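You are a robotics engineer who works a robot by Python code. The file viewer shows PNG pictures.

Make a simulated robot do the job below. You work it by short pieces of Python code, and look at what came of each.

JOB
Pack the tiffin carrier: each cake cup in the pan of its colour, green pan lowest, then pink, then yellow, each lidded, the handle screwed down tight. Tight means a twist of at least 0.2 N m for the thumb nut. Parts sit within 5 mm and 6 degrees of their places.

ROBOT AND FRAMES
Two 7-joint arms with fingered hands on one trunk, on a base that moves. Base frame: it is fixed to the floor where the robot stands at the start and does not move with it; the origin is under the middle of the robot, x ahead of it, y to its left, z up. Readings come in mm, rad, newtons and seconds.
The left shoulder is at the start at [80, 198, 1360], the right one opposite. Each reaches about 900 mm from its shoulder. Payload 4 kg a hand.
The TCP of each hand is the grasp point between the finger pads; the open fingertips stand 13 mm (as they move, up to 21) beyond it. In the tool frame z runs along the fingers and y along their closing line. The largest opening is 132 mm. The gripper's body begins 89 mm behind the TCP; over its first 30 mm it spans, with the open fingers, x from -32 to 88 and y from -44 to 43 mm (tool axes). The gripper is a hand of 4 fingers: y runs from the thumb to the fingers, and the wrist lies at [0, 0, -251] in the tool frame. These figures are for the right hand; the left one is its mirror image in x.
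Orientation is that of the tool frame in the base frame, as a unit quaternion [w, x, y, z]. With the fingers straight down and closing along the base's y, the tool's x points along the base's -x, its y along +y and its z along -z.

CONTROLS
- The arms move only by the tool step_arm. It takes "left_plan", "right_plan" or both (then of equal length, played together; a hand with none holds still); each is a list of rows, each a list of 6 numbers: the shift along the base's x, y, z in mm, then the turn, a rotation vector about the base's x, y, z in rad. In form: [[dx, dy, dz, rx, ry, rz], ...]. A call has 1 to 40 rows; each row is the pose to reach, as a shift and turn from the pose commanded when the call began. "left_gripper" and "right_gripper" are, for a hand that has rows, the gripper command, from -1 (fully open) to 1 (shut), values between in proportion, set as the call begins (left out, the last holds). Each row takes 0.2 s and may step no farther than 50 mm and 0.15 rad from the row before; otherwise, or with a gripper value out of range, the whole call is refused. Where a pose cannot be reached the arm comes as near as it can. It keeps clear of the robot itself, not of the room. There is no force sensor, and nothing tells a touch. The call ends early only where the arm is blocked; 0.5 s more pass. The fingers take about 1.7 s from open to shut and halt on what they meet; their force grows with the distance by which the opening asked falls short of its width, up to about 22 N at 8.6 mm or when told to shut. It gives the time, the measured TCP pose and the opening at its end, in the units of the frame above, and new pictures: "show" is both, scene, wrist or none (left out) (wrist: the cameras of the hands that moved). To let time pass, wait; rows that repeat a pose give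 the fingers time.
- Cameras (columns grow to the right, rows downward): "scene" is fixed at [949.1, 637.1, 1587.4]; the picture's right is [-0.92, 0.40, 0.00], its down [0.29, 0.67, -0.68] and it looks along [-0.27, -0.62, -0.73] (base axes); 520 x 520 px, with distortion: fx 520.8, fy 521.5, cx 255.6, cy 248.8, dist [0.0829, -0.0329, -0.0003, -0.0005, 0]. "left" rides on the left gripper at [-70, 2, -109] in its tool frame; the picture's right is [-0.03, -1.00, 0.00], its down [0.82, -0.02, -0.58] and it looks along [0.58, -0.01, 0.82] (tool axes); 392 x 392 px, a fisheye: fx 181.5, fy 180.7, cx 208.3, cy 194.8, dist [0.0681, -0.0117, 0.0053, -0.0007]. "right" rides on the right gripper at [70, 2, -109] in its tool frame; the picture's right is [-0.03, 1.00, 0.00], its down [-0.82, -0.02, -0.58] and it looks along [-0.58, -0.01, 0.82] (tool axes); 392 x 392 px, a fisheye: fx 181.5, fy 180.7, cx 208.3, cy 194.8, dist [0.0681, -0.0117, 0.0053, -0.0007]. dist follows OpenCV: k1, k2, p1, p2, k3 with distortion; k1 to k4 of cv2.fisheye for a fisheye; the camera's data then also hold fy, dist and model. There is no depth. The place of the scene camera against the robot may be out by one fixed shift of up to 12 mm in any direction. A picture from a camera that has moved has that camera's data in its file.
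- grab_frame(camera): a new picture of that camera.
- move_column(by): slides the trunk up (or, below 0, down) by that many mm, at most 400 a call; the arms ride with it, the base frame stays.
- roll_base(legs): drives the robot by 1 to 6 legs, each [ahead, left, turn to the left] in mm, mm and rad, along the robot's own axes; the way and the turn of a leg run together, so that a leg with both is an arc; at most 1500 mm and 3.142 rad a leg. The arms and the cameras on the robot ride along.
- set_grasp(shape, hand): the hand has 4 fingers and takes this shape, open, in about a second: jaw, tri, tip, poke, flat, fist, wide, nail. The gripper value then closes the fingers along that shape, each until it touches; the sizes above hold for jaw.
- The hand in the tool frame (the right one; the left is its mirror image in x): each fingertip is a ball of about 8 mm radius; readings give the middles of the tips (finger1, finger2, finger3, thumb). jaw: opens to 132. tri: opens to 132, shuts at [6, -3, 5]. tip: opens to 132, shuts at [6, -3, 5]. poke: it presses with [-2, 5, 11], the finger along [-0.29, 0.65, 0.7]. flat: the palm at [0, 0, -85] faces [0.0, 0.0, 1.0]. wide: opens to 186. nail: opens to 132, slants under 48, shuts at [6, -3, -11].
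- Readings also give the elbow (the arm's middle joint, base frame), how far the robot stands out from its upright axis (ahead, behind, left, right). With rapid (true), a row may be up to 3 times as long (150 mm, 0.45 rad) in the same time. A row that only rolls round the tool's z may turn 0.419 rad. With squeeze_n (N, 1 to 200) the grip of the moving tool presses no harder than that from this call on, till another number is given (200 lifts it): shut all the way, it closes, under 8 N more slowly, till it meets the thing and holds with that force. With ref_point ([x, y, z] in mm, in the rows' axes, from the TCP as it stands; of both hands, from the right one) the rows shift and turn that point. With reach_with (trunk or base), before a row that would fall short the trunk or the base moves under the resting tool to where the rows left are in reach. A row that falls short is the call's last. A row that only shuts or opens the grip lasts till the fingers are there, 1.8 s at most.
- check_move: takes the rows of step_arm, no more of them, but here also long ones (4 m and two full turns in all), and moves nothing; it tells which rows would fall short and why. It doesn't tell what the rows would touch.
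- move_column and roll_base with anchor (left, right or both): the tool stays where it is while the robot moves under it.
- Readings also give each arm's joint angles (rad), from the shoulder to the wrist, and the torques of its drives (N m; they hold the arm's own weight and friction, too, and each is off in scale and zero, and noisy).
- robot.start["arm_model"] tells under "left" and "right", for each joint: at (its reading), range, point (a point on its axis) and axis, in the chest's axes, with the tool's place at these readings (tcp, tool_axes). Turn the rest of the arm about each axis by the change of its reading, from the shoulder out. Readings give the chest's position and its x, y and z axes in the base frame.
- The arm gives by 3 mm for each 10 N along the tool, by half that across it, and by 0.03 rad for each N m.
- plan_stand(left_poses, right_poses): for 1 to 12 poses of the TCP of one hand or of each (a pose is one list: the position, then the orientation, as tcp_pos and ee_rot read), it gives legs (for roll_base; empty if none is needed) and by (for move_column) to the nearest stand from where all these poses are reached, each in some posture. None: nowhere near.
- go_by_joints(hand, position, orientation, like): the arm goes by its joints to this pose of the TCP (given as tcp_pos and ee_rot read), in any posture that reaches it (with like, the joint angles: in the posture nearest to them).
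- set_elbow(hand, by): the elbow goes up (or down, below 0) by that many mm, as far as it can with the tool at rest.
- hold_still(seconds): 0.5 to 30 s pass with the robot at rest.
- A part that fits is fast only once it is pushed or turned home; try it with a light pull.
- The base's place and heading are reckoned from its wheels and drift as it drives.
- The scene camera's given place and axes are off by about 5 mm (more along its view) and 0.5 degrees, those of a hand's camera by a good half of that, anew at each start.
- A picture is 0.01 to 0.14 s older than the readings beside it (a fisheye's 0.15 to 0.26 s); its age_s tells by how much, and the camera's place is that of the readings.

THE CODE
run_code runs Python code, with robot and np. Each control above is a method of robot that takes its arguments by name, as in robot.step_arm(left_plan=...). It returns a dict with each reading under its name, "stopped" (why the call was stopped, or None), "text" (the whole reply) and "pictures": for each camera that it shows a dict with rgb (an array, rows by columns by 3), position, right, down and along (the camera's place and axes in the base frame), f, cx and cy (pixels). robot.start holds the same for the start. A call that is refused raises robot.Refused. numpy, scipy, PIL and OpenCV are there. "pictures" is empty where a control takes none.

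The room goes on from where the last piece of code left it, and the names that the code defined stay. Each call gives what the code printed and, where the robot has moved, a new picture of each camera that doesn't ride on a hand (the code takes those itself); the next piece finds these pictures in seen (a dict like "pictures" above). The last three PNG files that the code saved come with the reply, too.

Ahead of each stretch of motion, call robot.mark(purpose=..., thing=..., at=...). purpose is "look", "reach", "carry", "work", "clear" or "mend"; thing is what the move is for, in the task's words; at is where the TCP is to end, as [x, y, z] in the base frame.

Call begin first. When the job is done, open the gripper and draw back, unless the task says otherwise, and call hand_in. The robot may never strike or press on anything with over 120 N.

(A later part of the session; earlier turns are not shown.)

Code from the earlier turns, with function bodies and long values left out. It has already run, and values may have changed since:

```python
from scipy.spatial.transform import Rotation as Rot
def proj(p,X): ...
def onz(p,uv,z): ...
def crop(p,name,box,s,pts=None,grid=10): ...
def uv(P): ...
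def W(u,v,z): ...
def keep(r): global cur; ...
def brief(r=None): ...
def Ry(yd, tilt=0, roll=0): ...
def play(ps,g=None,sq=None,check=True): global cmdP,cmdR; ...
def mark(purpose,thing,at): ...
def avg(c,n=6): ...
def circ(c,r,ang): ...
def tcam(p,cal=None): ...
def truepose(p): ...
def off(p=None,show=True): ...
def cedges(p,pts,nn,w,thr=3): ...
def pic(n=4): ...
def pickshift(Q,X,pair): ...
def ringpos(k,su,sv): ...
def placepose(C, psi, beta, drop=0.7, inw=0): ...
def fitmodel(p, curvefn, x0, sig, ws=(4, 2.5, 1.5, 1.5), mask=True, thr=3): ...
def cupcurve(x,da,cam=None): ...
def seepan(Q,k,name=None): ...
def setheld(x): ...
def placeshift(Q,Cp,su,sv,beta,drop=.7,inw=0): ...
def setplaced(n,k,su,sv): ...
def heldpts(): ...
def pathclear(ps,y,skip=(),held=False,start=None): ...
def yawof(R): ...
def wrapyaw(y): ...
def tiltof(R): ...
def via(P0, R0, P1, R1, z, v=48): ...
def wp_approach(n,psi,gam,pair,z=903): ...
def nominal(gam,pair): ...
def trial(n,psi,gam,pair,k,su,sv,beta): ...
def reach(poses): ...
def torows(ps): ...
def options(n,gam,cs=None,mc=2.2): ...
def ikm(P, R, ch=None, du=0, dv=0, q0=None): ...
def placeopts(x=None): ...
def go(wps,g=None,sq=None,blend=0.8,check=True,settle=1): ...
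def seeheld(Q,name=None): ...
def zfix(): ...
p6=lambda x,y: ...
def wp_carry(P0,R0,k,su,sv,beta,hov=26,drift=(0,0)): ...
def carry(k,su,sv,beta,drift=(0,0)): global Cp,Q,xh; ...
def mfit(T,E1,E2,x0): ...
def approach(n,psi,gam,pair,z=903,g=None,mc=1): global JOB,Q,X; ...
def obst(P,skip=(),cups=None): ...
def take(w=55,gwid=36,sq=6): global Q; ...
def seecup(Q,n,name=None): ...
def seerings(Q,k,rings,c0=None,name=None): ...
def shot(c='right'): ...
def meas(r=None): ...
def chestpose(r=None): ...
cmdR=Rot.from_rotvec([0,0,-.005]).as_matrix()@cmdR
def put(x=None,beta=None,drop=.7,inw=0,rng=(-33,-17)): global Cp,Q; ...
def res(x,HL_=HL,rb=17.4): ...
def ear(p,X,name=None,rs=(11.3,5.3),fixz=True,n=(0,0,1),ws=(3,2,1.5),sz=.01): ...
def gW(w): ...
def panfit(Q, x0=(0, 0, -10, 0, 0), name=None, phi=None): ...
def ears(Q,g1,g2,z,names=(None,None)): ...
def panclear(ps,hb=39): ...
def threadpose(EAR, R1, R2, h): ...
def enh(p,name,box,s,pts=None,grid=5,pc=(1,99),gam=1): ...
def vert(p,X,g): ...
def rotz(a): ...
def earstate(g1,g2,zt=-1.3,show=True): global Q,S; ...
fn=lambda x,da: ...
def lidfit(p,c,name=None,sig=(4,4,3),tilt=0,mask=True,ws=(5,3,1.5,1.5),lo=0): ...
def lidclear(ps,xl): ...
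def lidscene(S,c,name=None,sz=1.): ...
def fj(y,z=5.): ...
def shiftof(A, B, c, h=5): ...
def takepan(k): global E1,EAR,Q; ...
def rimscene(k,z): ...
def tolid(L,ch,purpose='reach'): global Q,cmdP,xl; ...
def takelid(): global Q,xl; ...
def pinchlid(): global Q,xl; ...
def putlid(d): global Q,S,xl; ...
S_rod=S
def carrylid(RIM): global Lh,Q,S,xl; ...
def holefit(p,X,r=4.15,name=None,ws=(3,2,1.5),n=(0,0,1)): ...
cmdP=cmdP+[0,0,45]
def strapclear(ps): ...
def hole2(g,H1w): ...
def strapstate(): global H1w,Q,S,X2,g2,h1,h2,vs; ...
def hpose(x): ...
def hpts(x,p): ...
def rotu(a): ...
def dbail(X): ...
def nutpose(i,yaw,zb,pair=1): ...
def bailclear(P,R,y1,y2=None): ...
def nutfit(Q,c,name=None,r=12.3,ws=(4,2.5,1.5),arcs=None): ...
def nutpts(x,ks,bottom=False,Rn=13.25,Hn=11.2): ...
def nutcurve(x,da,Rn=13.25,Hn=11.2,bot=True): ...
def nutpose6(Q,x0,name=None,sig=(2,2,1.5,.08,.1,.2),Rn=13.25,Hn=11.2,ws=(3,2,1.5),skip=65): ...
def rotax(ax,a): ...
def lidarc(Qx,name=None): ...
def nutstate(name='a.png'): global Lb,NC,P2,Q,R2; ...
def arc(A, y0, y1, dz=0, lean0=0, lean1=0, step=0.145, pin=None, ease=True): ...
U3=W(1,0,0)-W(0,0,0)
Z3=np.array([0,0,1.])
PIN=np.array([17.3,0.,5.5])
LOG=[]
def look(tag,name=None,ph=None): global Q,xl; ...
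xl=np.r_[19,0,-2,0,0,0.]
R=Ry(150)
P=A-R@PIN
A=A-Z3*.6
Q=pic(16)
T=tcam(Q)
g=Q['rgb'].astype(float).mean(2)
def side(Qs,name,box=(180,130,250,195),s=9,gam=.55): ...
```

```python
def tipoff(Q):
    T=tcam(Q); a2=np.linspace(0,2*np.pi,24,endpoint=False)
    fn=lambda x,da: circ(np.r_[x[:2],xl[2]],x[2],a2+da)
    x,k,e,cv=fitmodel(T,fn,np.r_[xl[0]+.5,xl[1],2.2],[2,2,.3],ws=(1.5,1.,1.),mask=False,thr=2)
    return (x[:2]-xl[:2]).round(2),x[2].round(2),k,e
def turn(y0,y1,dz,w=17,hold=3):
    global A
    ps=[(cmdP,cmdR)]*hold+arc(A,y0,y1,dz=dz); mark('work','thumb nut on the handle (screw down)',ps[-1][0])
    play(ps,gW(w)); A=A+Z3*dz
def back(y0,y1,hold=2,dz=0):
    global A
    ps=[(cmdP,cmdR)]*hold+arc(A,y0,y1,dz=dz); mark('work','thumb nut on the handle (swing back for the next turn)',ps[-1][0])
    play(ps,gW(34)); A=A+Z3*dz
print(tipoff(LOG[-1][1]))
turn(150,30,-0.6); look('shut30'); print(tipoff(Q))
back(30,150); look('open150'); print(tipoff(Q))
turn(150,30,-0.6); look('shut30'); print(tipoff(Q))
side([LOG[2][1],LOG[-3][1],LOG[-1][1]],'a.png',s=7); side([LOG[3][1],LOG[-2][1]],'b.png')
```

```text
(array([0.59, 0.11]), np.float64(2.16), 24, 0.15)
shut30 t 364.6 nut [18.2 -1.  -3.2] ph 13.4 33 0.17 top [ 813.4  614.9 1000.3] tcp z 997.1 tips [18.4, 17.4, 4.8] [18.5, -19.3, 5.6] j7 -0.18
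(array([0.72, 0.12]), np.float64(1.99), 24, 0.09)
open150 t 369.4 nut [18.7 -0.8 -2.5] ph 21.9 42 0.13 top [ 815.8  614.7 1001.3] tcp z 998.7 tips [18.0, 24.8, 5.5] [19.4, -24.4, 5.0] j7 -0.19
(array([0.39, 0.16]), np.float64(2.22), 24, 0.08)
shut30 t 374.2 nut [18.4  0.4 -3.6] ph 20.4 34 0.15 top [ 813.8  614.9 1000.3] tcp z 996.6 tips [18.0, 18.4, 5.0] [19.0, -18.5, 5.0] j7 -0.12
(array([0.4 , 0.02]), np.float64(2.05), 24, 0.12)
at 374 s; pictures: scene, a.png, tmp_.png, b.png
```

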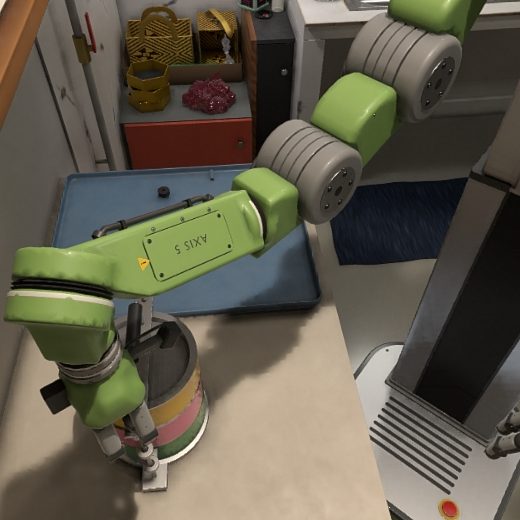

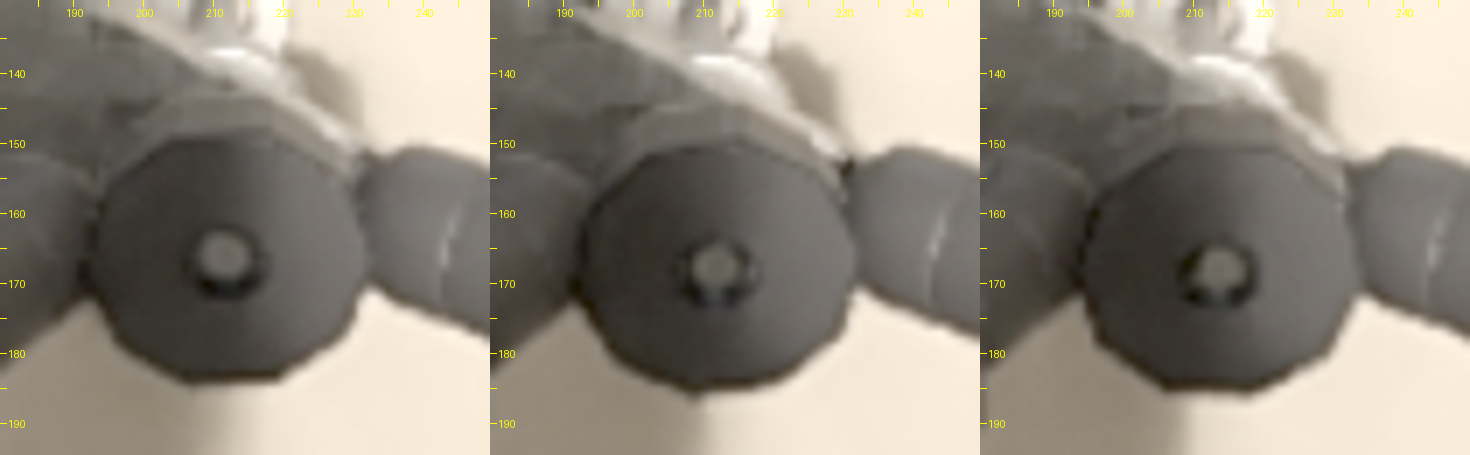

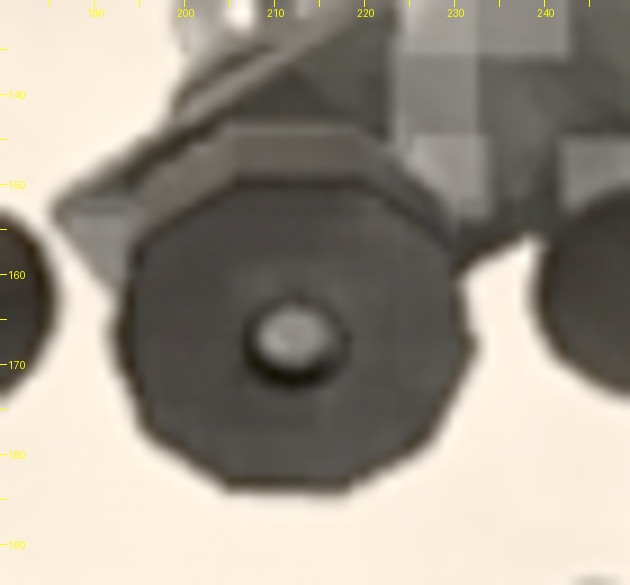

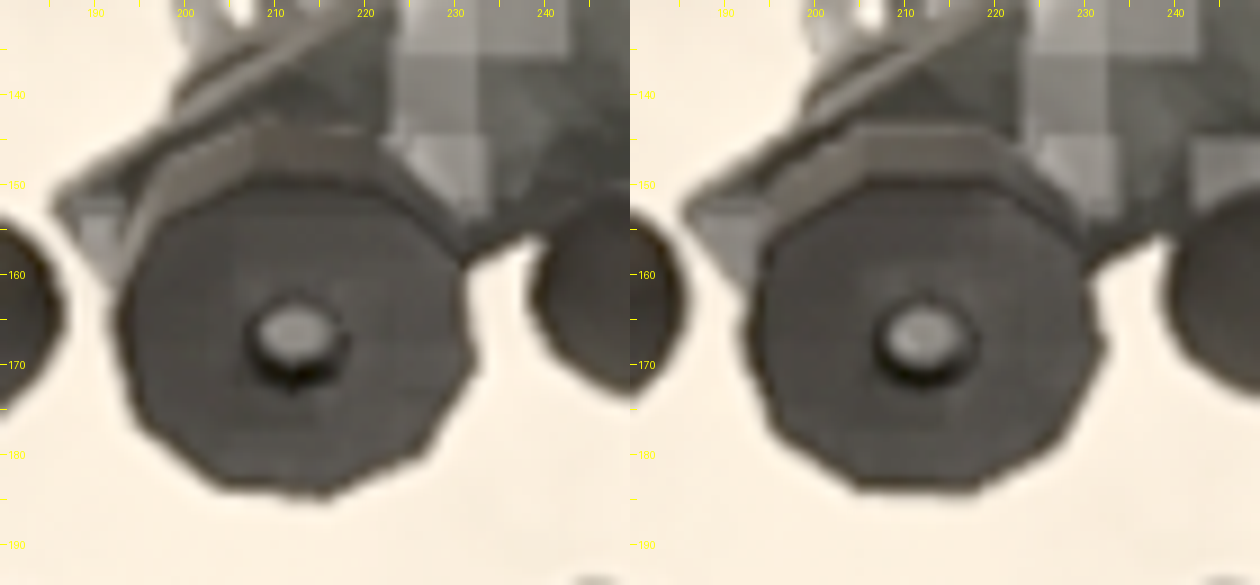

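```python
def line_fit(Q,a,b,w=2.5,n=12):
    a=np.array(a,float);b=np.array(b,float)
    for it in range(3):
        q=a+(b-a)*np.linspace(0,1,n)[:,None]; t=(b-a)/np.linalg.norm(b-a); nn=np.tile([t[1],-t[0]],(n,1))
        E=cedges(Q,q,nn,w if it==0 else 1.5,3); s=(E[:,:2]-a)@t; d=(E[:,:2]-a)@nn[0]; c=np.polyfit(s,d,1); L=np.linalg.norm(b-a)
        a,b=a+nn[0]*c[1],b+nn[0]*(c[1]+c[0]*L)
    return a,b
def isect(l1,l2):
    h=lambda l:np.cross(np.r_[l[0],1],np.r_[l[1],1]); p=np.cross(h(l1),h(l2)); return p[:2]/p[2]
def gapinfo(Q,x,d=(0,0)):
    T=tcam(Q); c=proj(T,x[None,:3])[0]; s=c-[212.3,167.3]+d
    l1=line_fit(Q,s+[187,150.5],s+[197,144.3]); l2=line_fit(Q,s+[186.5,154.5],s+[190.5,160]); l3=line_fit(Q,s+[232.5,158.2],s+[237,156],n=6)
    cr=isect(l1,l2); P2,R2=truepose(Q)
    C=onz(Q,cr,979.5); N=onz(Q,c,998); e3=onz(Q,(l3[0]+l3[1])/2,979.5)
    return cr.round(2),c.round(2),uv(C)[0].round(2),uv(N-C)[0].round(2),uv(e3-C)[0].round(2)
for t,q,x,c in LOG:
    if t=='open150': print(gapinfo(q,x))
```

```text
(array([184.45, 149.62]), array([213.52, 166.08]), array([825.9 , 626.71, 979.5 ]), array([-15.17, -15.51,  18.5 ]), array([-25.59, -30.31,   0.  ]))
(array([183.96, 151.46]), array([212.14, 167.65]), array([824.31, 629.19, 979.5 ]), array([-14.59, -15.2 ,  18.5 ]), array([-24.62, -29.77,   0.  ]))
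(array([184.32, 152.36]), array([211.81, 167.66]), array([824.31, 628.58, 979.5 ]), array([-13.91, -15.36,  18.5 ]), array([-23.91, -30.1 ,   0.  ]))
at 374 s; pictures: none, as the robot has not moved
```

```python
for i in range(3):
    back(30,150); look('open150'); print('   ',tipoff(Q),gapinfo(Q,xl)[3])
    turn(150,30,-0.6); look('shut30'); print('   ',tipoff(Q))
    if cur['right_joint torques'][6]>0.0: break
side([l[1] for l in LOG if l[0]=='shut30'][-3:],'a.png',s=7); side([l[1] for l in LOG if l[0]=='open150'][-3:],'b.png',s=7)
```

```text
open150 t 379.1 nut [19.3 -0.2 -3.8] ph 35.3 41 0.1 top [ 814.4  616.2 1000. ] tcp z 996.3 tips [18.1, 25.5, 5.9] [19.6, -25.0, 4.3] j7 -0.11
    (array([0.2 , 0.01]), np.float64(2.1), 21, 0.09) [-14.03 -15.56  18.5 ]
shut30 t 384.0 nut [19.2 -0.9 -4.5] ph 20.5 41 0.19 top [812.2 615.2 998.7] tcp z 994.2 tips [17.3, 17.5, 5.4] [17.8, -19.2, 4.6] j7 -0.03
    (array([0.39, 0.11]), np.float64(2.05), 23, 0.1)
open150 t 388.8 nut [18.6 -0.3 -3.9] ph 27.8 41 0.1 top [ 817.   615.9 1000.5] tcp z 996.6 tips [18.5, 25.5, 4.9] [18.2, -24.6, 5.4] j7 -0.18
    (array([0.21, 0.12]), np.float64(2.29), 24, 0.1) [-13.91 -15.66  18.5 ]
shut30 t 393.5 nut [19.2 -0.1 -4.7] ph 29.8 39 0.14 top [ 813.2  613.3 1000.4] tcp z 995.6 tips [17.7, 17.8, 5.0] [17.2, -19.2, 5.2] j7 -0.16
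    (array([0.05, 0.06]), np.float64(2.16), 24, 0.12)
open150 t 398.3 nut [18.8  1.5 -3.9] ph 3.799999999999997 38 0.12 top [814.8 614.4 998.7] tcp z 994.8 tips [18.3, 25.7, 5.8] [18.0, -25.0, 4.9] j7 -0.2
    (array([ 0.03, -0.11]), np.float64(2.17), 24, 0.17) [-13.7  -16.34  18.5 ]
shut30 t 403.2 nut [19.6 -0.2 -5.1] ph 28.6 36 0.12 top [ 812.   614.9 1000. ] tcp z 994.8 tips [17.4, 18.2, 4.7] [19.0, -18.0, 5.4] j7 -0.14
    (array([-0.04,  0.1 ]), np.float64(2.2), 24, 0.16)
at 403 s; pictures: scene, a.png, tmp_.png, b.png
```

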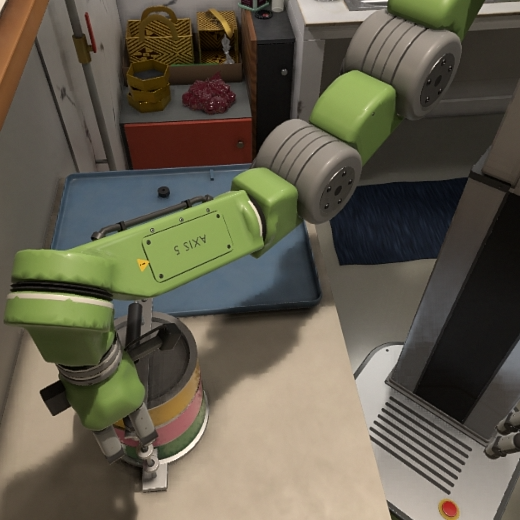

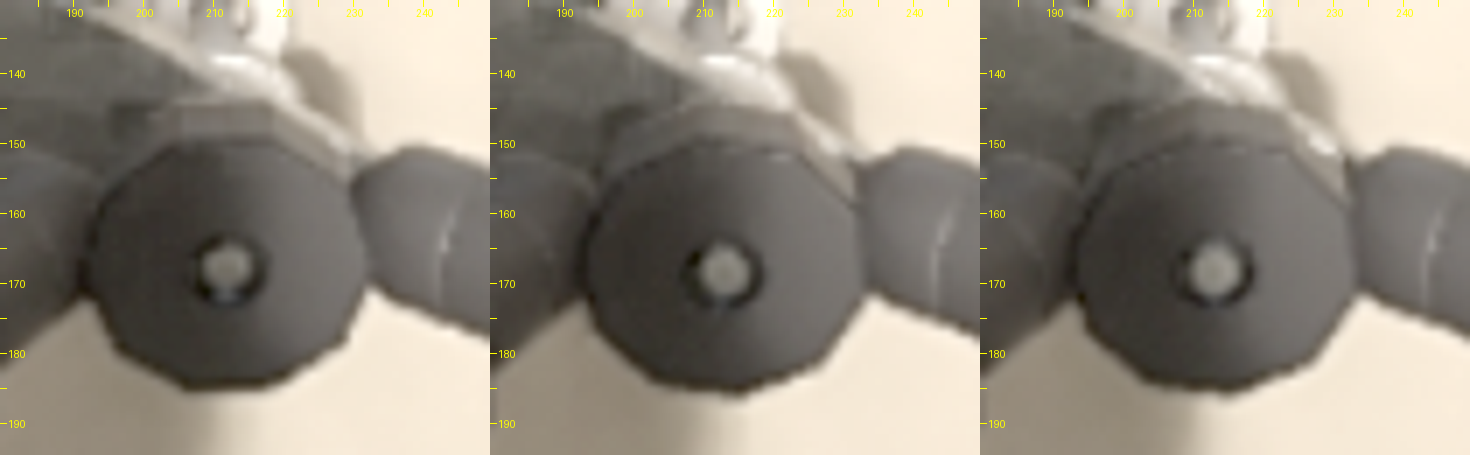

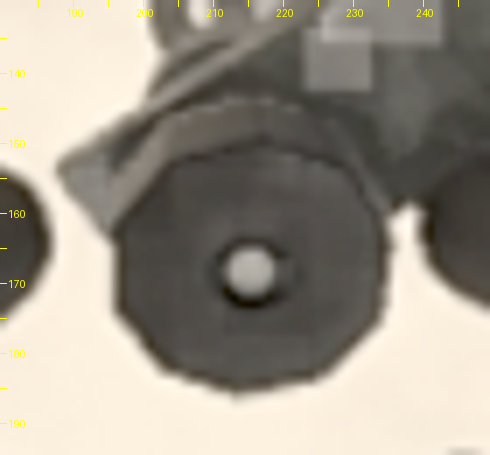

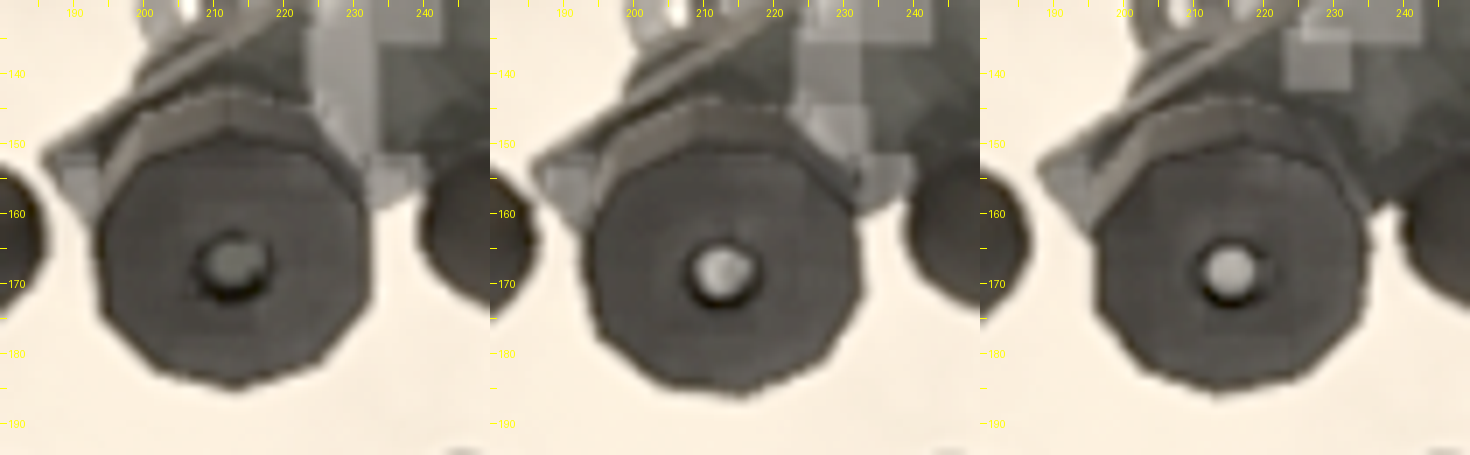

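```python
def roll(dyaw,g,hold,step=.3,ease=(.6,.6),sq=None):
    global cmdP,cmdR
    n=int(np.ceil(abs(np.radians(dyaw))/step+2-sum(ease)-1e-6)); w=np.ones(n); w[0]=ease[0]; w[-1]=ease[1]; f=np.cumsum(w)/w.sum()
    ref=cmdR@PIN; rows=[[0.]*6]*hold+[[0,0,0,0,0,float(np.radians(dyaw)*t)] for t in f]
    r=keep(robot.step_arm(right_plan=rows,ref_point=[float(a) for a in ref],right_gripper=float(g)))
    if r['stopped']:
        print(r['text']); cmdP,cmdR=meas(); raise RuntimeError('stopped')
    Rz=Rot.from_rotvec([0,0,np.radians(dyaw)]).as_matrix(); cmdP=cmdP+ref-Rz@ref; cmdR=Rz@cmdR
    return len(rows)
mark('work','thumb nut on the handle (swing back for the next turn)',arc(A,30,150)[-1][0])
try:
    print(roll(120,gW(34),2,step=.3))
except robot.Refused as e:
    print('refused',e); back(30,150)
look('open150'); off(Q); print('   ',tipoff(Q),gapinfo(Q,xl)[3]); print(uv(cmdP+cmdR@PIN),uv(A))
```

```text
refused row 3 steps farther than a row can; nothing moved
open150 t 408.1 nut [19.7  0.3 -4.2] ph 3.8 44 0.12 top [815.4 614.9 999. ] tcp z 994.8 tips [17.6, 24.8, 5.2] [18.1, -24.9, 5.4] j7 -0.18
  true-cmd uvz [ 1.4  3.5 -4.3] mrad [-3.  3. -3.] reading-cmd [ 1.8  2.6 -4.9]
    (array([-0.04,  0.09]), np.float64(2.22), 24, 0.11) [-14.07 -15.65  18.5 ]
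[[812.07 612.96 993.53]] [[812.07 612.96 993.53]]
at 408 s; pictures: scene
```

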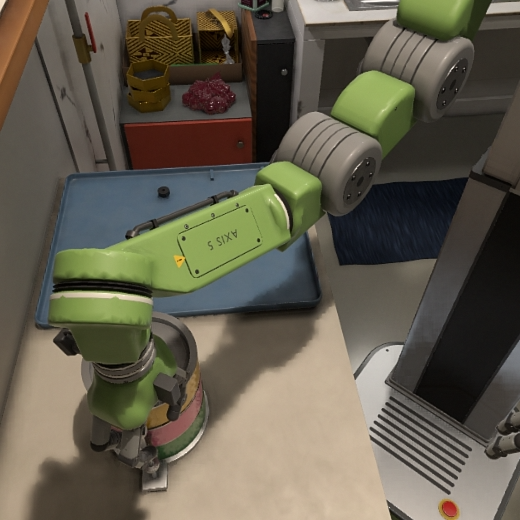

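```python
turn(150,132,0); look('seg132','a.png'); print('   ',tipoff(Q),cur['right_fingertips'],cur['right_gripper_width'])
side([LOG[-2][1],LOG[-1][1]],'b.png'); crop(Q['rgb'],'a.png',(100,100,330,330),4)
```

```text
seg132 t 410.5 nut [19.2  0.2 -3.8] ph 6.0 39 0.16 top [814.8 616.3 997.6] tcp z 993.8 tips [18.6, 17.8, 5.0] [18.8, -18.7, 5.4] j7 -0.1
    (array([-0.13,  0.04]), np.float64(2.2), 24, 0.11) [[18.6, 17.8, 5.0], [-17.6, 9.6, 2.5], [-18.1, -10.6, 2.4], [18.8, -18.7, 5.4]] 19.5
at 411 s; pictures: scene, tmp_.png, b.png, a.png
```

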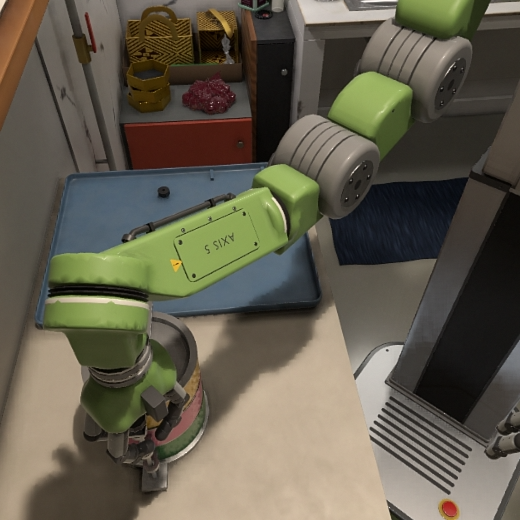

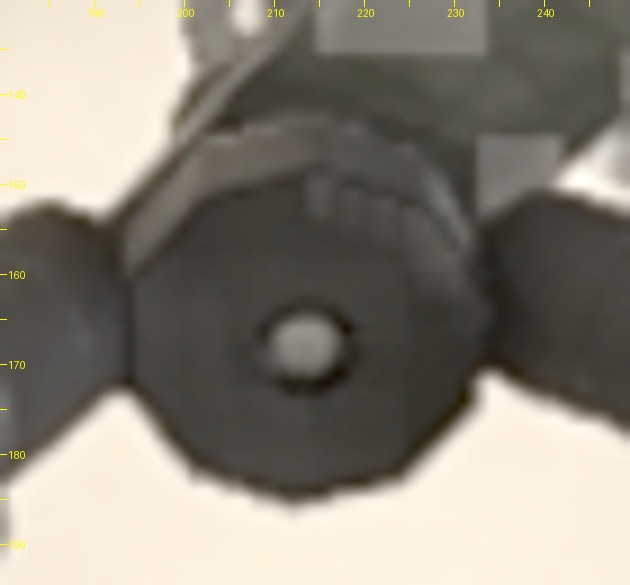

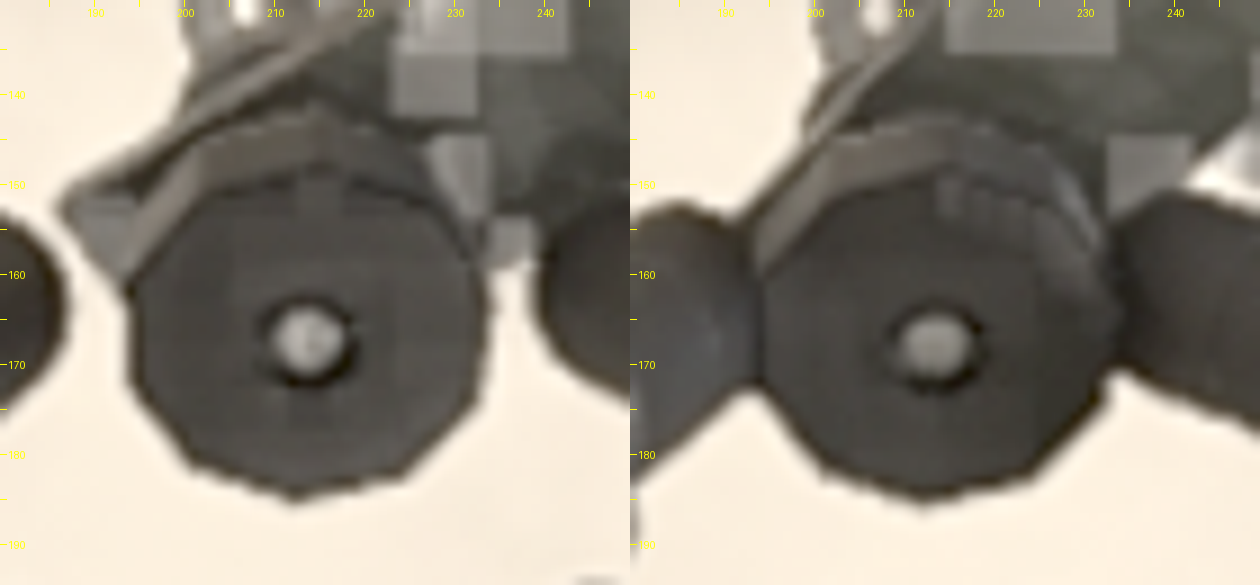

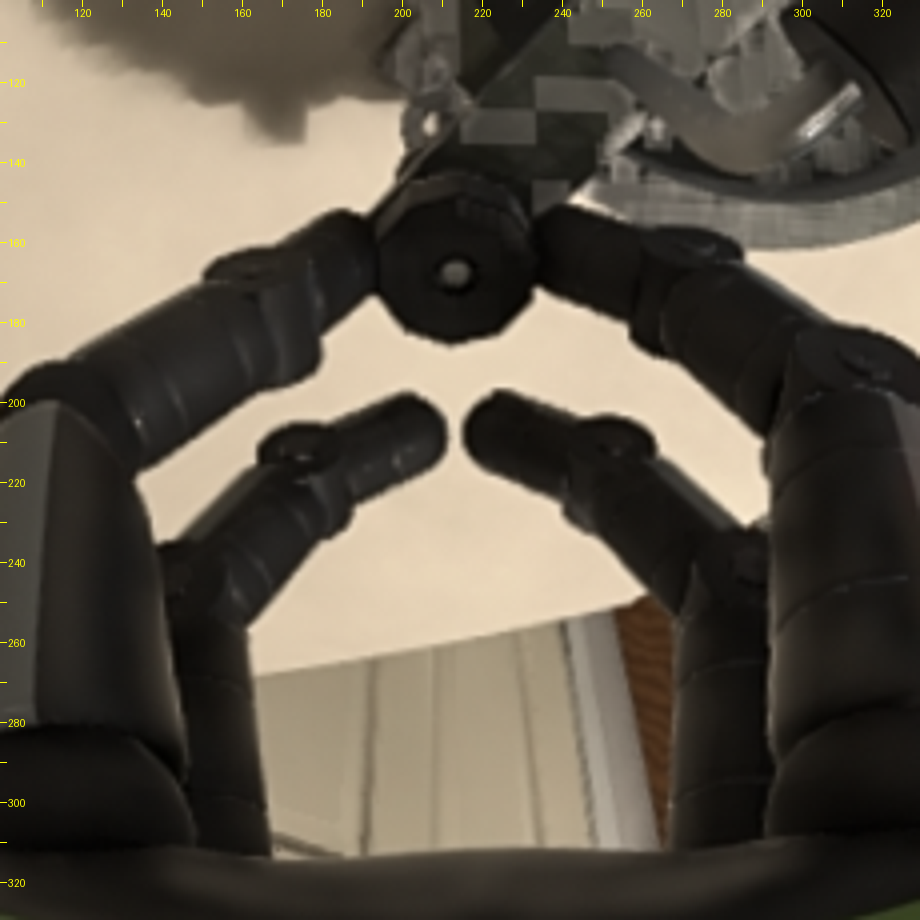

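```python
turn(132,78,0,hold=0); look('seg78'); print('   ',tipoff(Q),cur['right_fingertips'],cur['right_gripper_width'])
turn(78,30,0,hold=0); look('shut30'); print('   ',tipoff(Q),cur['right_fingertips'],cur['right_gripper_width'])
side([l[1] for l in LOG[-3:]],'b.png',s=7)
```

```text
seg78 t 412.6 nut [18.7 -0.1 -3.4] ph 3.6000000000000014 38 0.09 top [814.  615.  997.6] tcp z 994.1 tips [17.3, 19.7, 5.0] [17.9, -18.9, 4.8] j7 -0.13
    (array([-0.14,  0.11]), np.float64(2.15), 24, 0.1) [[17.3, 19.7, 5.0], [-17.6, 9.6, 2.5], [-18.7, -9.8, 2.4], [17.9, -18.9, 4.8]] 19.7
shut30 t 414.5 nut [18.6 -0.2 -4. ] ph 6.5 38 0.18 top [814.6 615.4 998.3] tcp z 994.3 tips [17.3, 19.7, 5.0] [17.9, -18.9, 4.8] j7 -0.16
    (array([-0.12,  0.28]), np.float64(2.09), 22, 0.07) [[17.3, 19.7, 5.0], [-17.4, 7.7, 1.1], [-18.3, -8.5, 2.5], [17.9, -18.9, 4.8]] 18.6
at 414 s; pictures: scene, tmp_.png, b.png
```

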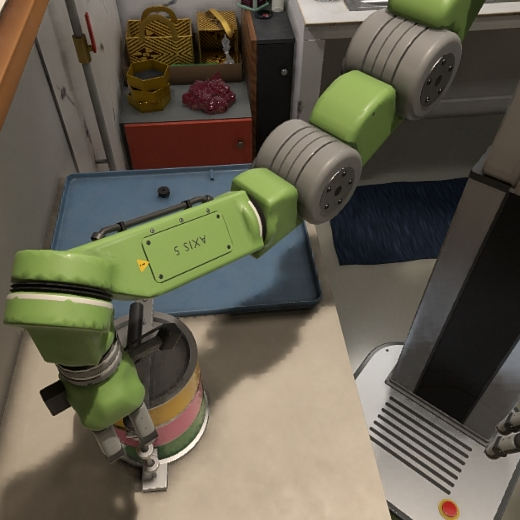

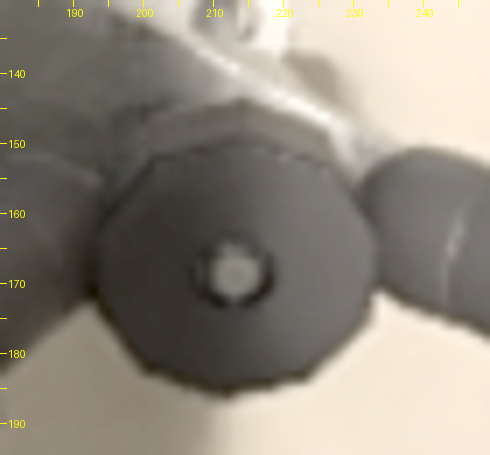

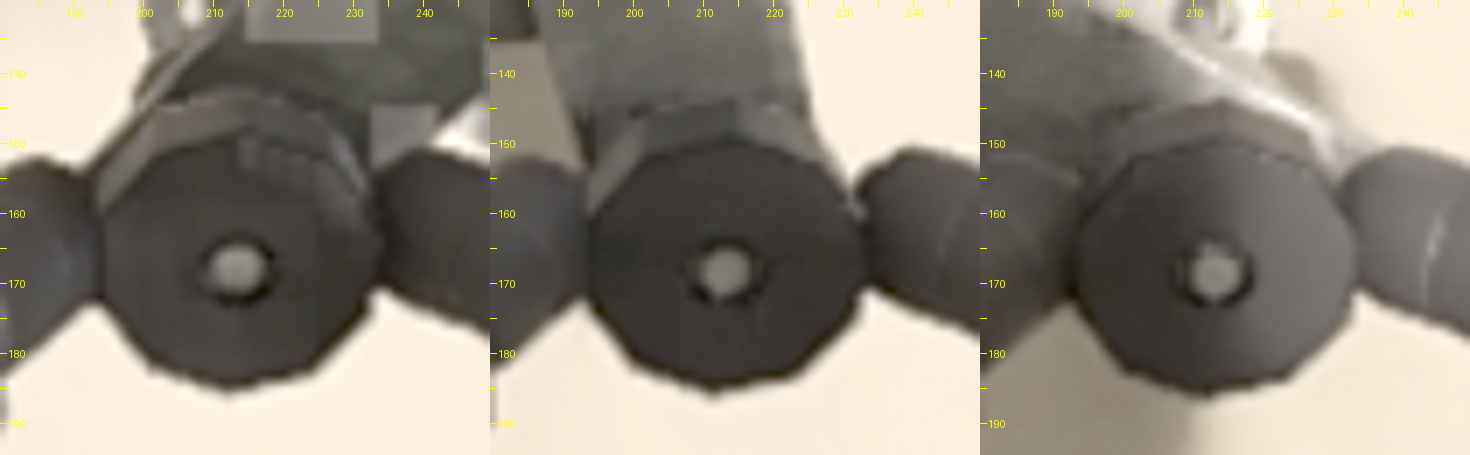

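```python
to=np.array([-.15,.1])
def tipoff(Q):
    global to
    T=tcam(Q); a2=np.linspace(0,2*np.pi,24,endpoint=False)
    fn=lambda x,da: circ(np.r_[x[:2],xl[2]],x[2],a2+da)
    x,k,e,cv=fitmodel(T,fn,np.r_[xl[:2]+to,2.2],[2,2,.15],ws=(1.5,1.,1.),mask=False,thr=2)
    to=x[:2]-xl[:2]
    return to.round(2),float(x[2].round(2)),k,e
def cycles(n,y0,y1,dz,dz0=0,zmin=993.3,w=17):
    for i in range(n):
        d=max(dz+(dz0 if i==0 else 0),min(zmin-A[2],0))
        back(y1,y0,dz=d); look('open'); p0=np.degrees(xl[5]); a=tipoff(Q)
        turn(y0,y1,0,w); look('shut'); print('    tip',a,tipoff(Q),'lag',round((p0-np.degrees(xl[5])+10)%36-10,1))
        if cur['right_joint torques'][6]>0.02: print('torque'); break
cycles(6,150,30,-.33,2.5)
side([l[1] for l in LOG if l[0]=='shut'][-3:],'a.png',s=7); side([l[1] for l in LOG if l[0]=='open'][-3:],'b.png',s=7)
```

```text
open t 419.3 nut [18.9  1.2 -2.2] ph 14.3 40 0.18 top [815.4 614.5 998.4] tcp z 996.1 tips [17.7, 24.8, 5.3] [19.3, -25.1, 4.8] j7 -0.14
shut t 424.4 nut [19.1 -0.5 -1.6] ph 34.5 43 0.19 top [813.2 614.9 998. ] tcp z 996.4 tips [17.9, 18.0, 4.1] [18.1, -18.6, 5.3] j7 -0.19
    tip (array([-0.24, -0.21]), 2.21, 24, 0.09) (array([-0.17,  0.36]), 2.13, 22, 0.1) lag 15.9
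open t 429.3 nut [18.7 -0.  -1.5] ph 10.6 36 0.1 top [816.4 614.8 997. ] tcp z 995.5 tips [18.1, 24.1, 5.1] [17.9, -24.4, 5.9] j7 -0.16
shut t 434.1 nut [18.1 -0.  -1.5] ph 9.6 44 0.28 top [814.5 614.7 997.5] tcp z 996.1 tips [17.8, 17.8, 4.6] [19.3, -18.0, 5.0] j7 -0.1
    tip (array([-0.3 ,  0.03]), 2.22, 24, 0.05) (array([-0.51,  0.15]), 2.18, 24, 0.1) lag 1.0
open t 438.9 nut [20.   0.2 -1.9] ph 22.4 26 0.11 top [814.7 613.9 997.7] tcp z 995.8 tips [18.2, 25.1, 5.1] [18.9, -25.7, 4.2] j7 -0.11
shut t 444.2 nut [18.7 -0.5 -1.4] ph 9.5 41 0.15 top [813.7 614.8 997.6] tcp z 996.2 tips [17.0, 17.8, 5.3] [19.0, -18.1, 6.3] j7 -0.15
    tip (array([-0.47, -0.05]), 2.2, 24, 0.08) (array([-0.38, -0.06]), 2.2, 21, 0.1) lag 12.9
open t 449.0 nut [18.7 -0.4 -1.5] ph 19.6 38 0.12 top [815.4 615.2 998. ] tcp z 996.5 tips [18.0, 25.3, 4.1] [19.6, -26.3, 5.9] j7 -0.15
shut t 453.8 nut [18.1 -0.5 -1.3] ph 19.9 44 0.17 top [814.7 613.4 997.9] tcp z 996.5 tips [18.0, 18.0, 4.7] [19.0, -18.9, 4.6] j7 -0.06
    tip (array([-0.62,  0.09]), 2.23, 24, 0.1) (array([-0.48,  0.29]), 2.27, 20, 0.06) lag -0.2
open t 458.7 nut [19.1  0.1 -1.1] ph 33.1 39 0.14 top [815.1 615.2 996.7] tcp z 995.5 tips [17.6, 25.1, 4.9] [19.0, -25.8, 5.6] j7 -0.18
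shut t 463.7 nut [18.3 -1.  -0.7] ph 17.0 43 0.27 top [813.5 614.1 997.8] tcp z 997.0 tips [18.3, 17.5, 5.2] [18.7, -19.0, 5.0] j7 -0.15
    tip (array([-0.82,  0.03]), 2.24, 24, 0.1) (array([-0.69,  0.15]), 2.22, 20, 0.1) lag 16.1
open t 468.5 nut [19.5  0.5 -1.5] ph 25.1 33 0.12 top [815.5 614.7 995.8] tcp z 994.4 tips [17.2, 23.7, 5.4] [18.1, -25.0, 4.8] j7 -0.06
shut t 473.2 nut [18.8 -0.7 -1.4] ph 30.0 43 0.2 top [814.3 614.8 996.6] tcp z 995.1 tips [17.5, 17.7, 4.4] [17.9, -19.2, 5.0] j7 -0.14
    tip (array([-0.98,  0.07]), 2.25, 24, 0.09) (array([-0.96,  0.3 ]), 2.08, 19, 0.13) lag -4.9
at 473 s; pictures: scene, a.png, tmp_.png, b.png
```

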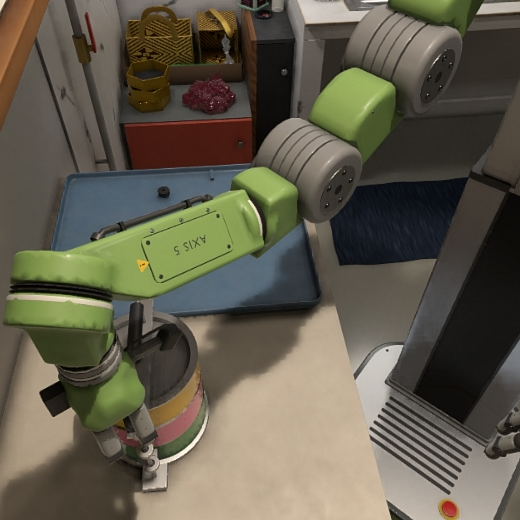

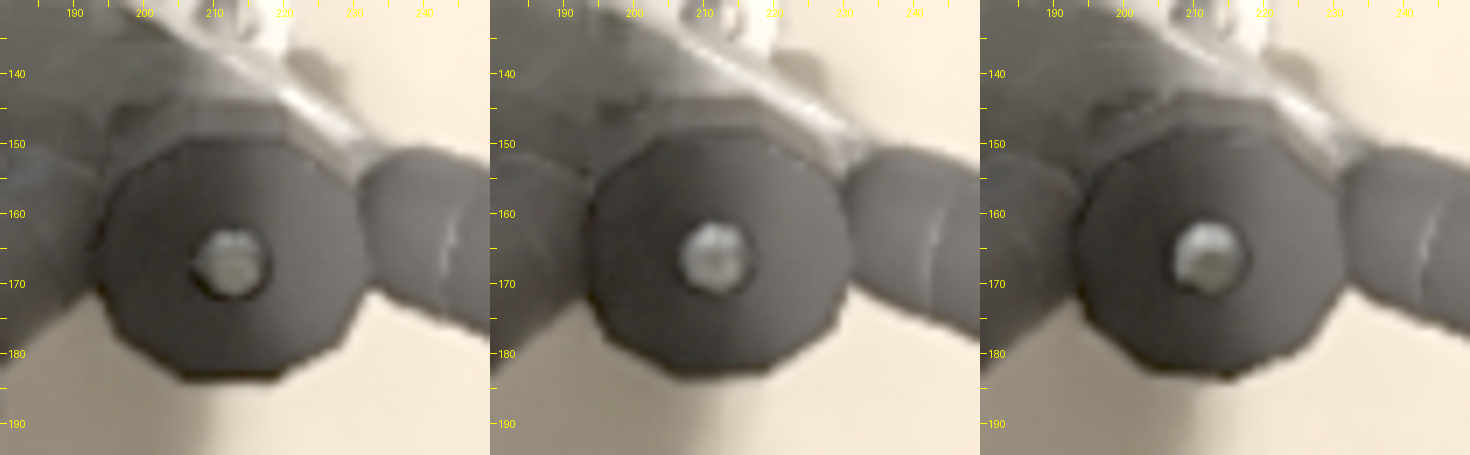

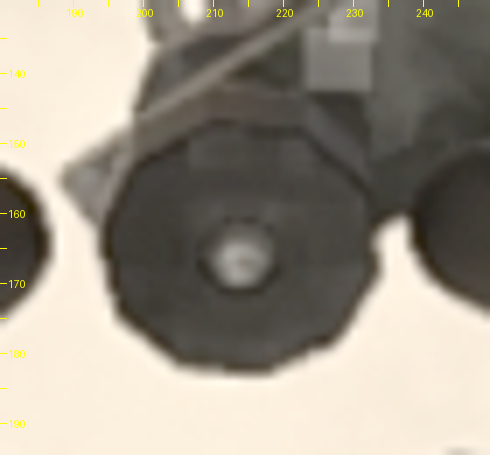

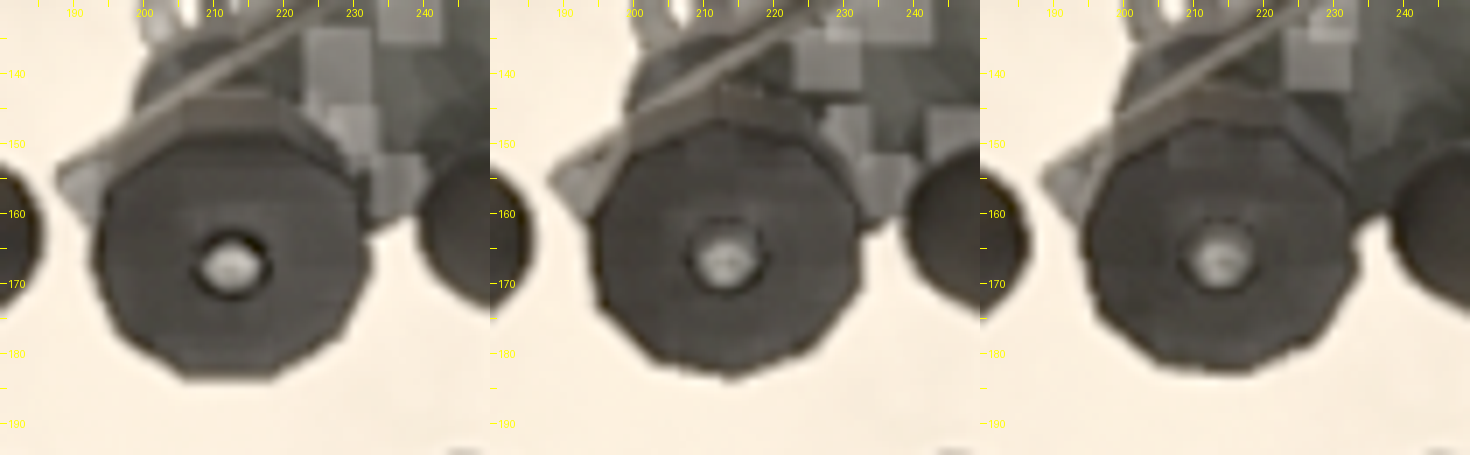

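```python
print(A[2])
cycles(6,150,30,-.33)
side([l[1] for l in LOG if l[0]=='shut'][-3:],'a.png',s=7); side([l[1] for l in LOG if l[0]=='open'][-3:],'b.png',s=7)
S=avg('scene'); print(shiftof(S_rod,S,(143,489)))
```

```text
994.0527634669834
open t 478.3 nut [19.4  1.1 -1.8] ph 5.9 37 0.14 top [814.9 615.2 996.3] tcp z 994.5 tips [17.9, 24.8, 5.3] [18.2, -25.5, 6.1] j7 -0.16
shut t 483.0 nut [18.5 -0.1 -1.5] ph 17.5 44 0.21 top [814.4 614.9 996.5] tcp z 994.9 tips [17.5, 19.2, 5.0] [17.9, -18.2, 5.0] j7 -0.12
    tip (array([-1.3 , -0.13]), 2.14, 20, 0.23) (array([-0.88,  0.23]), 2.21, 18, 0.19) lag 24.4
open t 487.9 nut [18.9  1.  -1.7] ph 31.8 42 0.13 top [815.2 615.6 996.1] tcp z 994.4 tips [17.6, 25.0, 4.6] [18.5, -25.4, 5.3] j7 -0.12
shut t 493.0 nut [19.6 -0.2 -1.8] ph 33.0 39 0.16 top [813.3 614.  996.9] tcp z 995.0 tips [17.4, 19.2, 5.1] [18.1, -19.4, 5.7] j7 -0.13
    tip (array([-1.12,  0.07]), 2.25, 15, 0.1) (array([-1.05, -0.08]), 2.31, 19, 0.13) lag -1.1
open t 497.8 nut [19.4  0.7 -1.6] ph 9.0 39 0.16 top [815.3 614.6 997. ] tcp z 995.3 tips [18.5, 24.9, 4.5] [17.5, -25.0, 4.7] j7 -0.15
shut t 502.7 nut [19.4  0.1 -2.3] ph 17.6 38 0.13 top [813.3 614.  997.4] tcp z 995.0 tips [18.0, 19.3, 5.2] [18.0, -17.5, 5.0] j7 -0.11
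    tip (array([-1.1 ,  0.19]), 2.25, 18, 0.22) (array([-1.18, -0.06]), 2.31, 18, 0.13) lag -8.6
open t 507.6 nut [19.1 -0.7 -1.6] ph 24.6 27 0.09 top [816.5 615.3 996.2] tcp z 994.6 tips [18.0, 24.9, 4.8] [18.6, -25.0, 5.3] j7 -0.09
shut t 512.5 nut [17.9 -0.2 -1.1] ph 32.0 45 0.17 top [813.  614.7 995. ] tcp z 993.9 tips [18.0, 17.8, 4.5] [18.8, -19.3, 4.2] j7 -0.13
    tip (array([-1.65, -0.27]), 2.18, 21, 0.2) (array([-1.25,  0.18]), 2.36, 19, 0.13) lag -7.4
open t 517.3 nut [18.2  0.4  0.8] ph 3.3 43 0.22 top [815.9 616.6 993.4] tcp z 994.2 tips [18.4, 25.5, 5.7] [17.9, -25.0, 5.5] j7 -0.17
shut t 522.0 nut [18.2  0.1  0.1] ph 20.6 31 0.14 top [815.1 614.4 994.9] tcp z 994.9 tips [17.7, 19.4, 5.7] [17.8, -17.7, 5.8] j7 -0.13
    tip (array([-1.38,  0.49]), 2.16, 17, 0.24) (array([-1.49, -0.07]), 2.32, 19, 0.18) lag 18.7
open t 526.9 nut [19.2 -0.  -0.7] ph 34.0 37 0.14 top [815.9 614.3 996.9] tcp z 996.2 tips [18.6, 23.9, 5.3] [17.8, -26.3, 4.5] j7 -0.22
shut t 531.7 nut [19.1 -0.  -0.8] ph 33.5 43 0.13 top [813.  614.3 995.9] tcp z 995.1 tips [17.7, 18.4, 4.4] [17.5, -18.8, 4.8] j7 -0.06
    tip (array([-2.06,  0.16]), 2.23, 19, 0.09) (array([-1.6 ,  0.02]), 2.26, 18, 0.21) lag 0.5
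scene frame noise 1.0936576597631964 [[949.1, 637.2, 1587.4], [949.1, 637.2, 1587.4]]
(array([0.07, 0.04]), 0.17)
at 532 s; pictures: scene, a.png, tmp_.png, b.png
```

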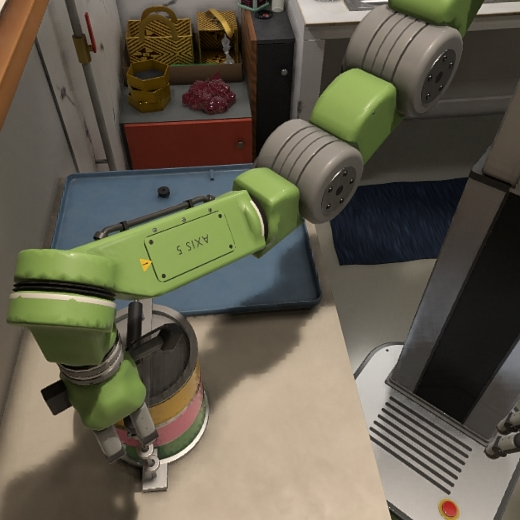

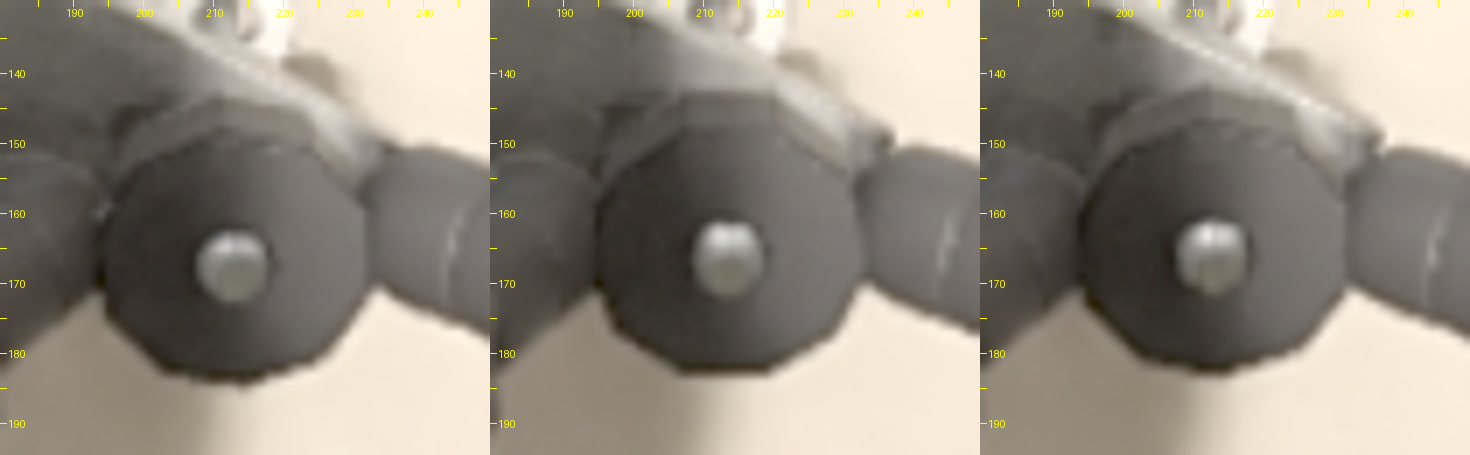

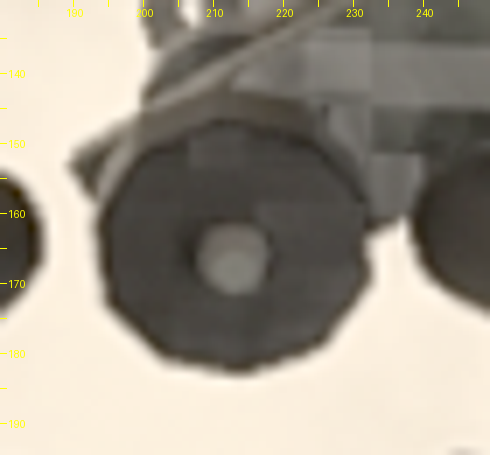

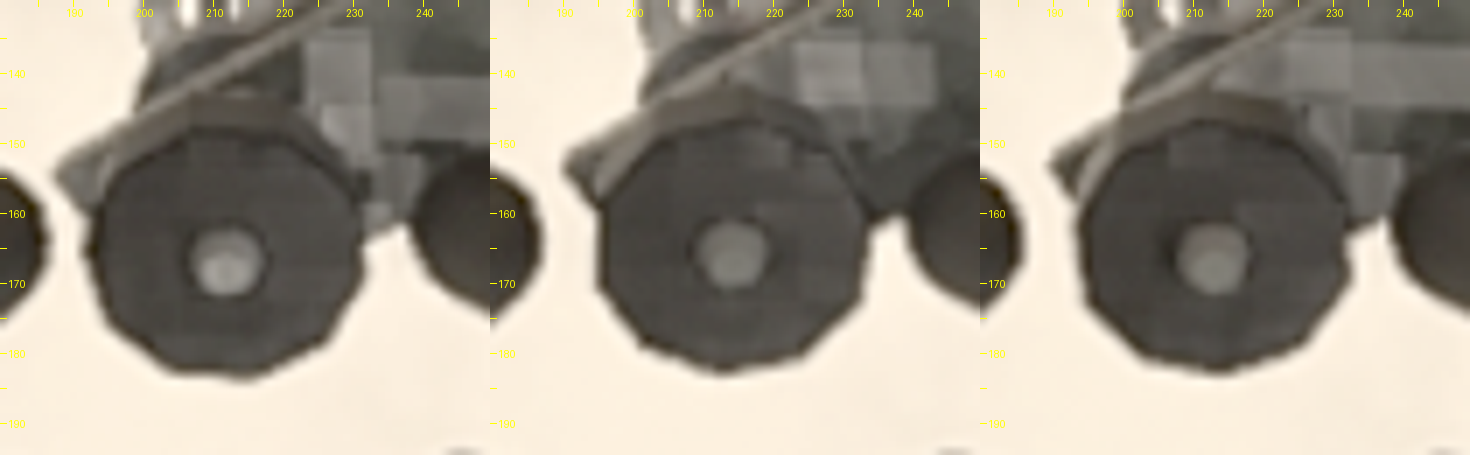

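```python
crop(S,'a.png',(80,280,230,500),4.5)
op=[l[1] for l in LOG if l[0]=='open']
side([op[0],op[-1]],'b.png',box=(170,0,392,200),s=3.5,gam=.8)
sh=[l[1] for l in LOG if l[0]=='shut']
side([sh[0],sh[-1]],'c.png',box=(0,0,250,200),s=3.2,gam=.8)
```

```text
at 532 s; pictures: b.png, tmp_.png, c.png
```

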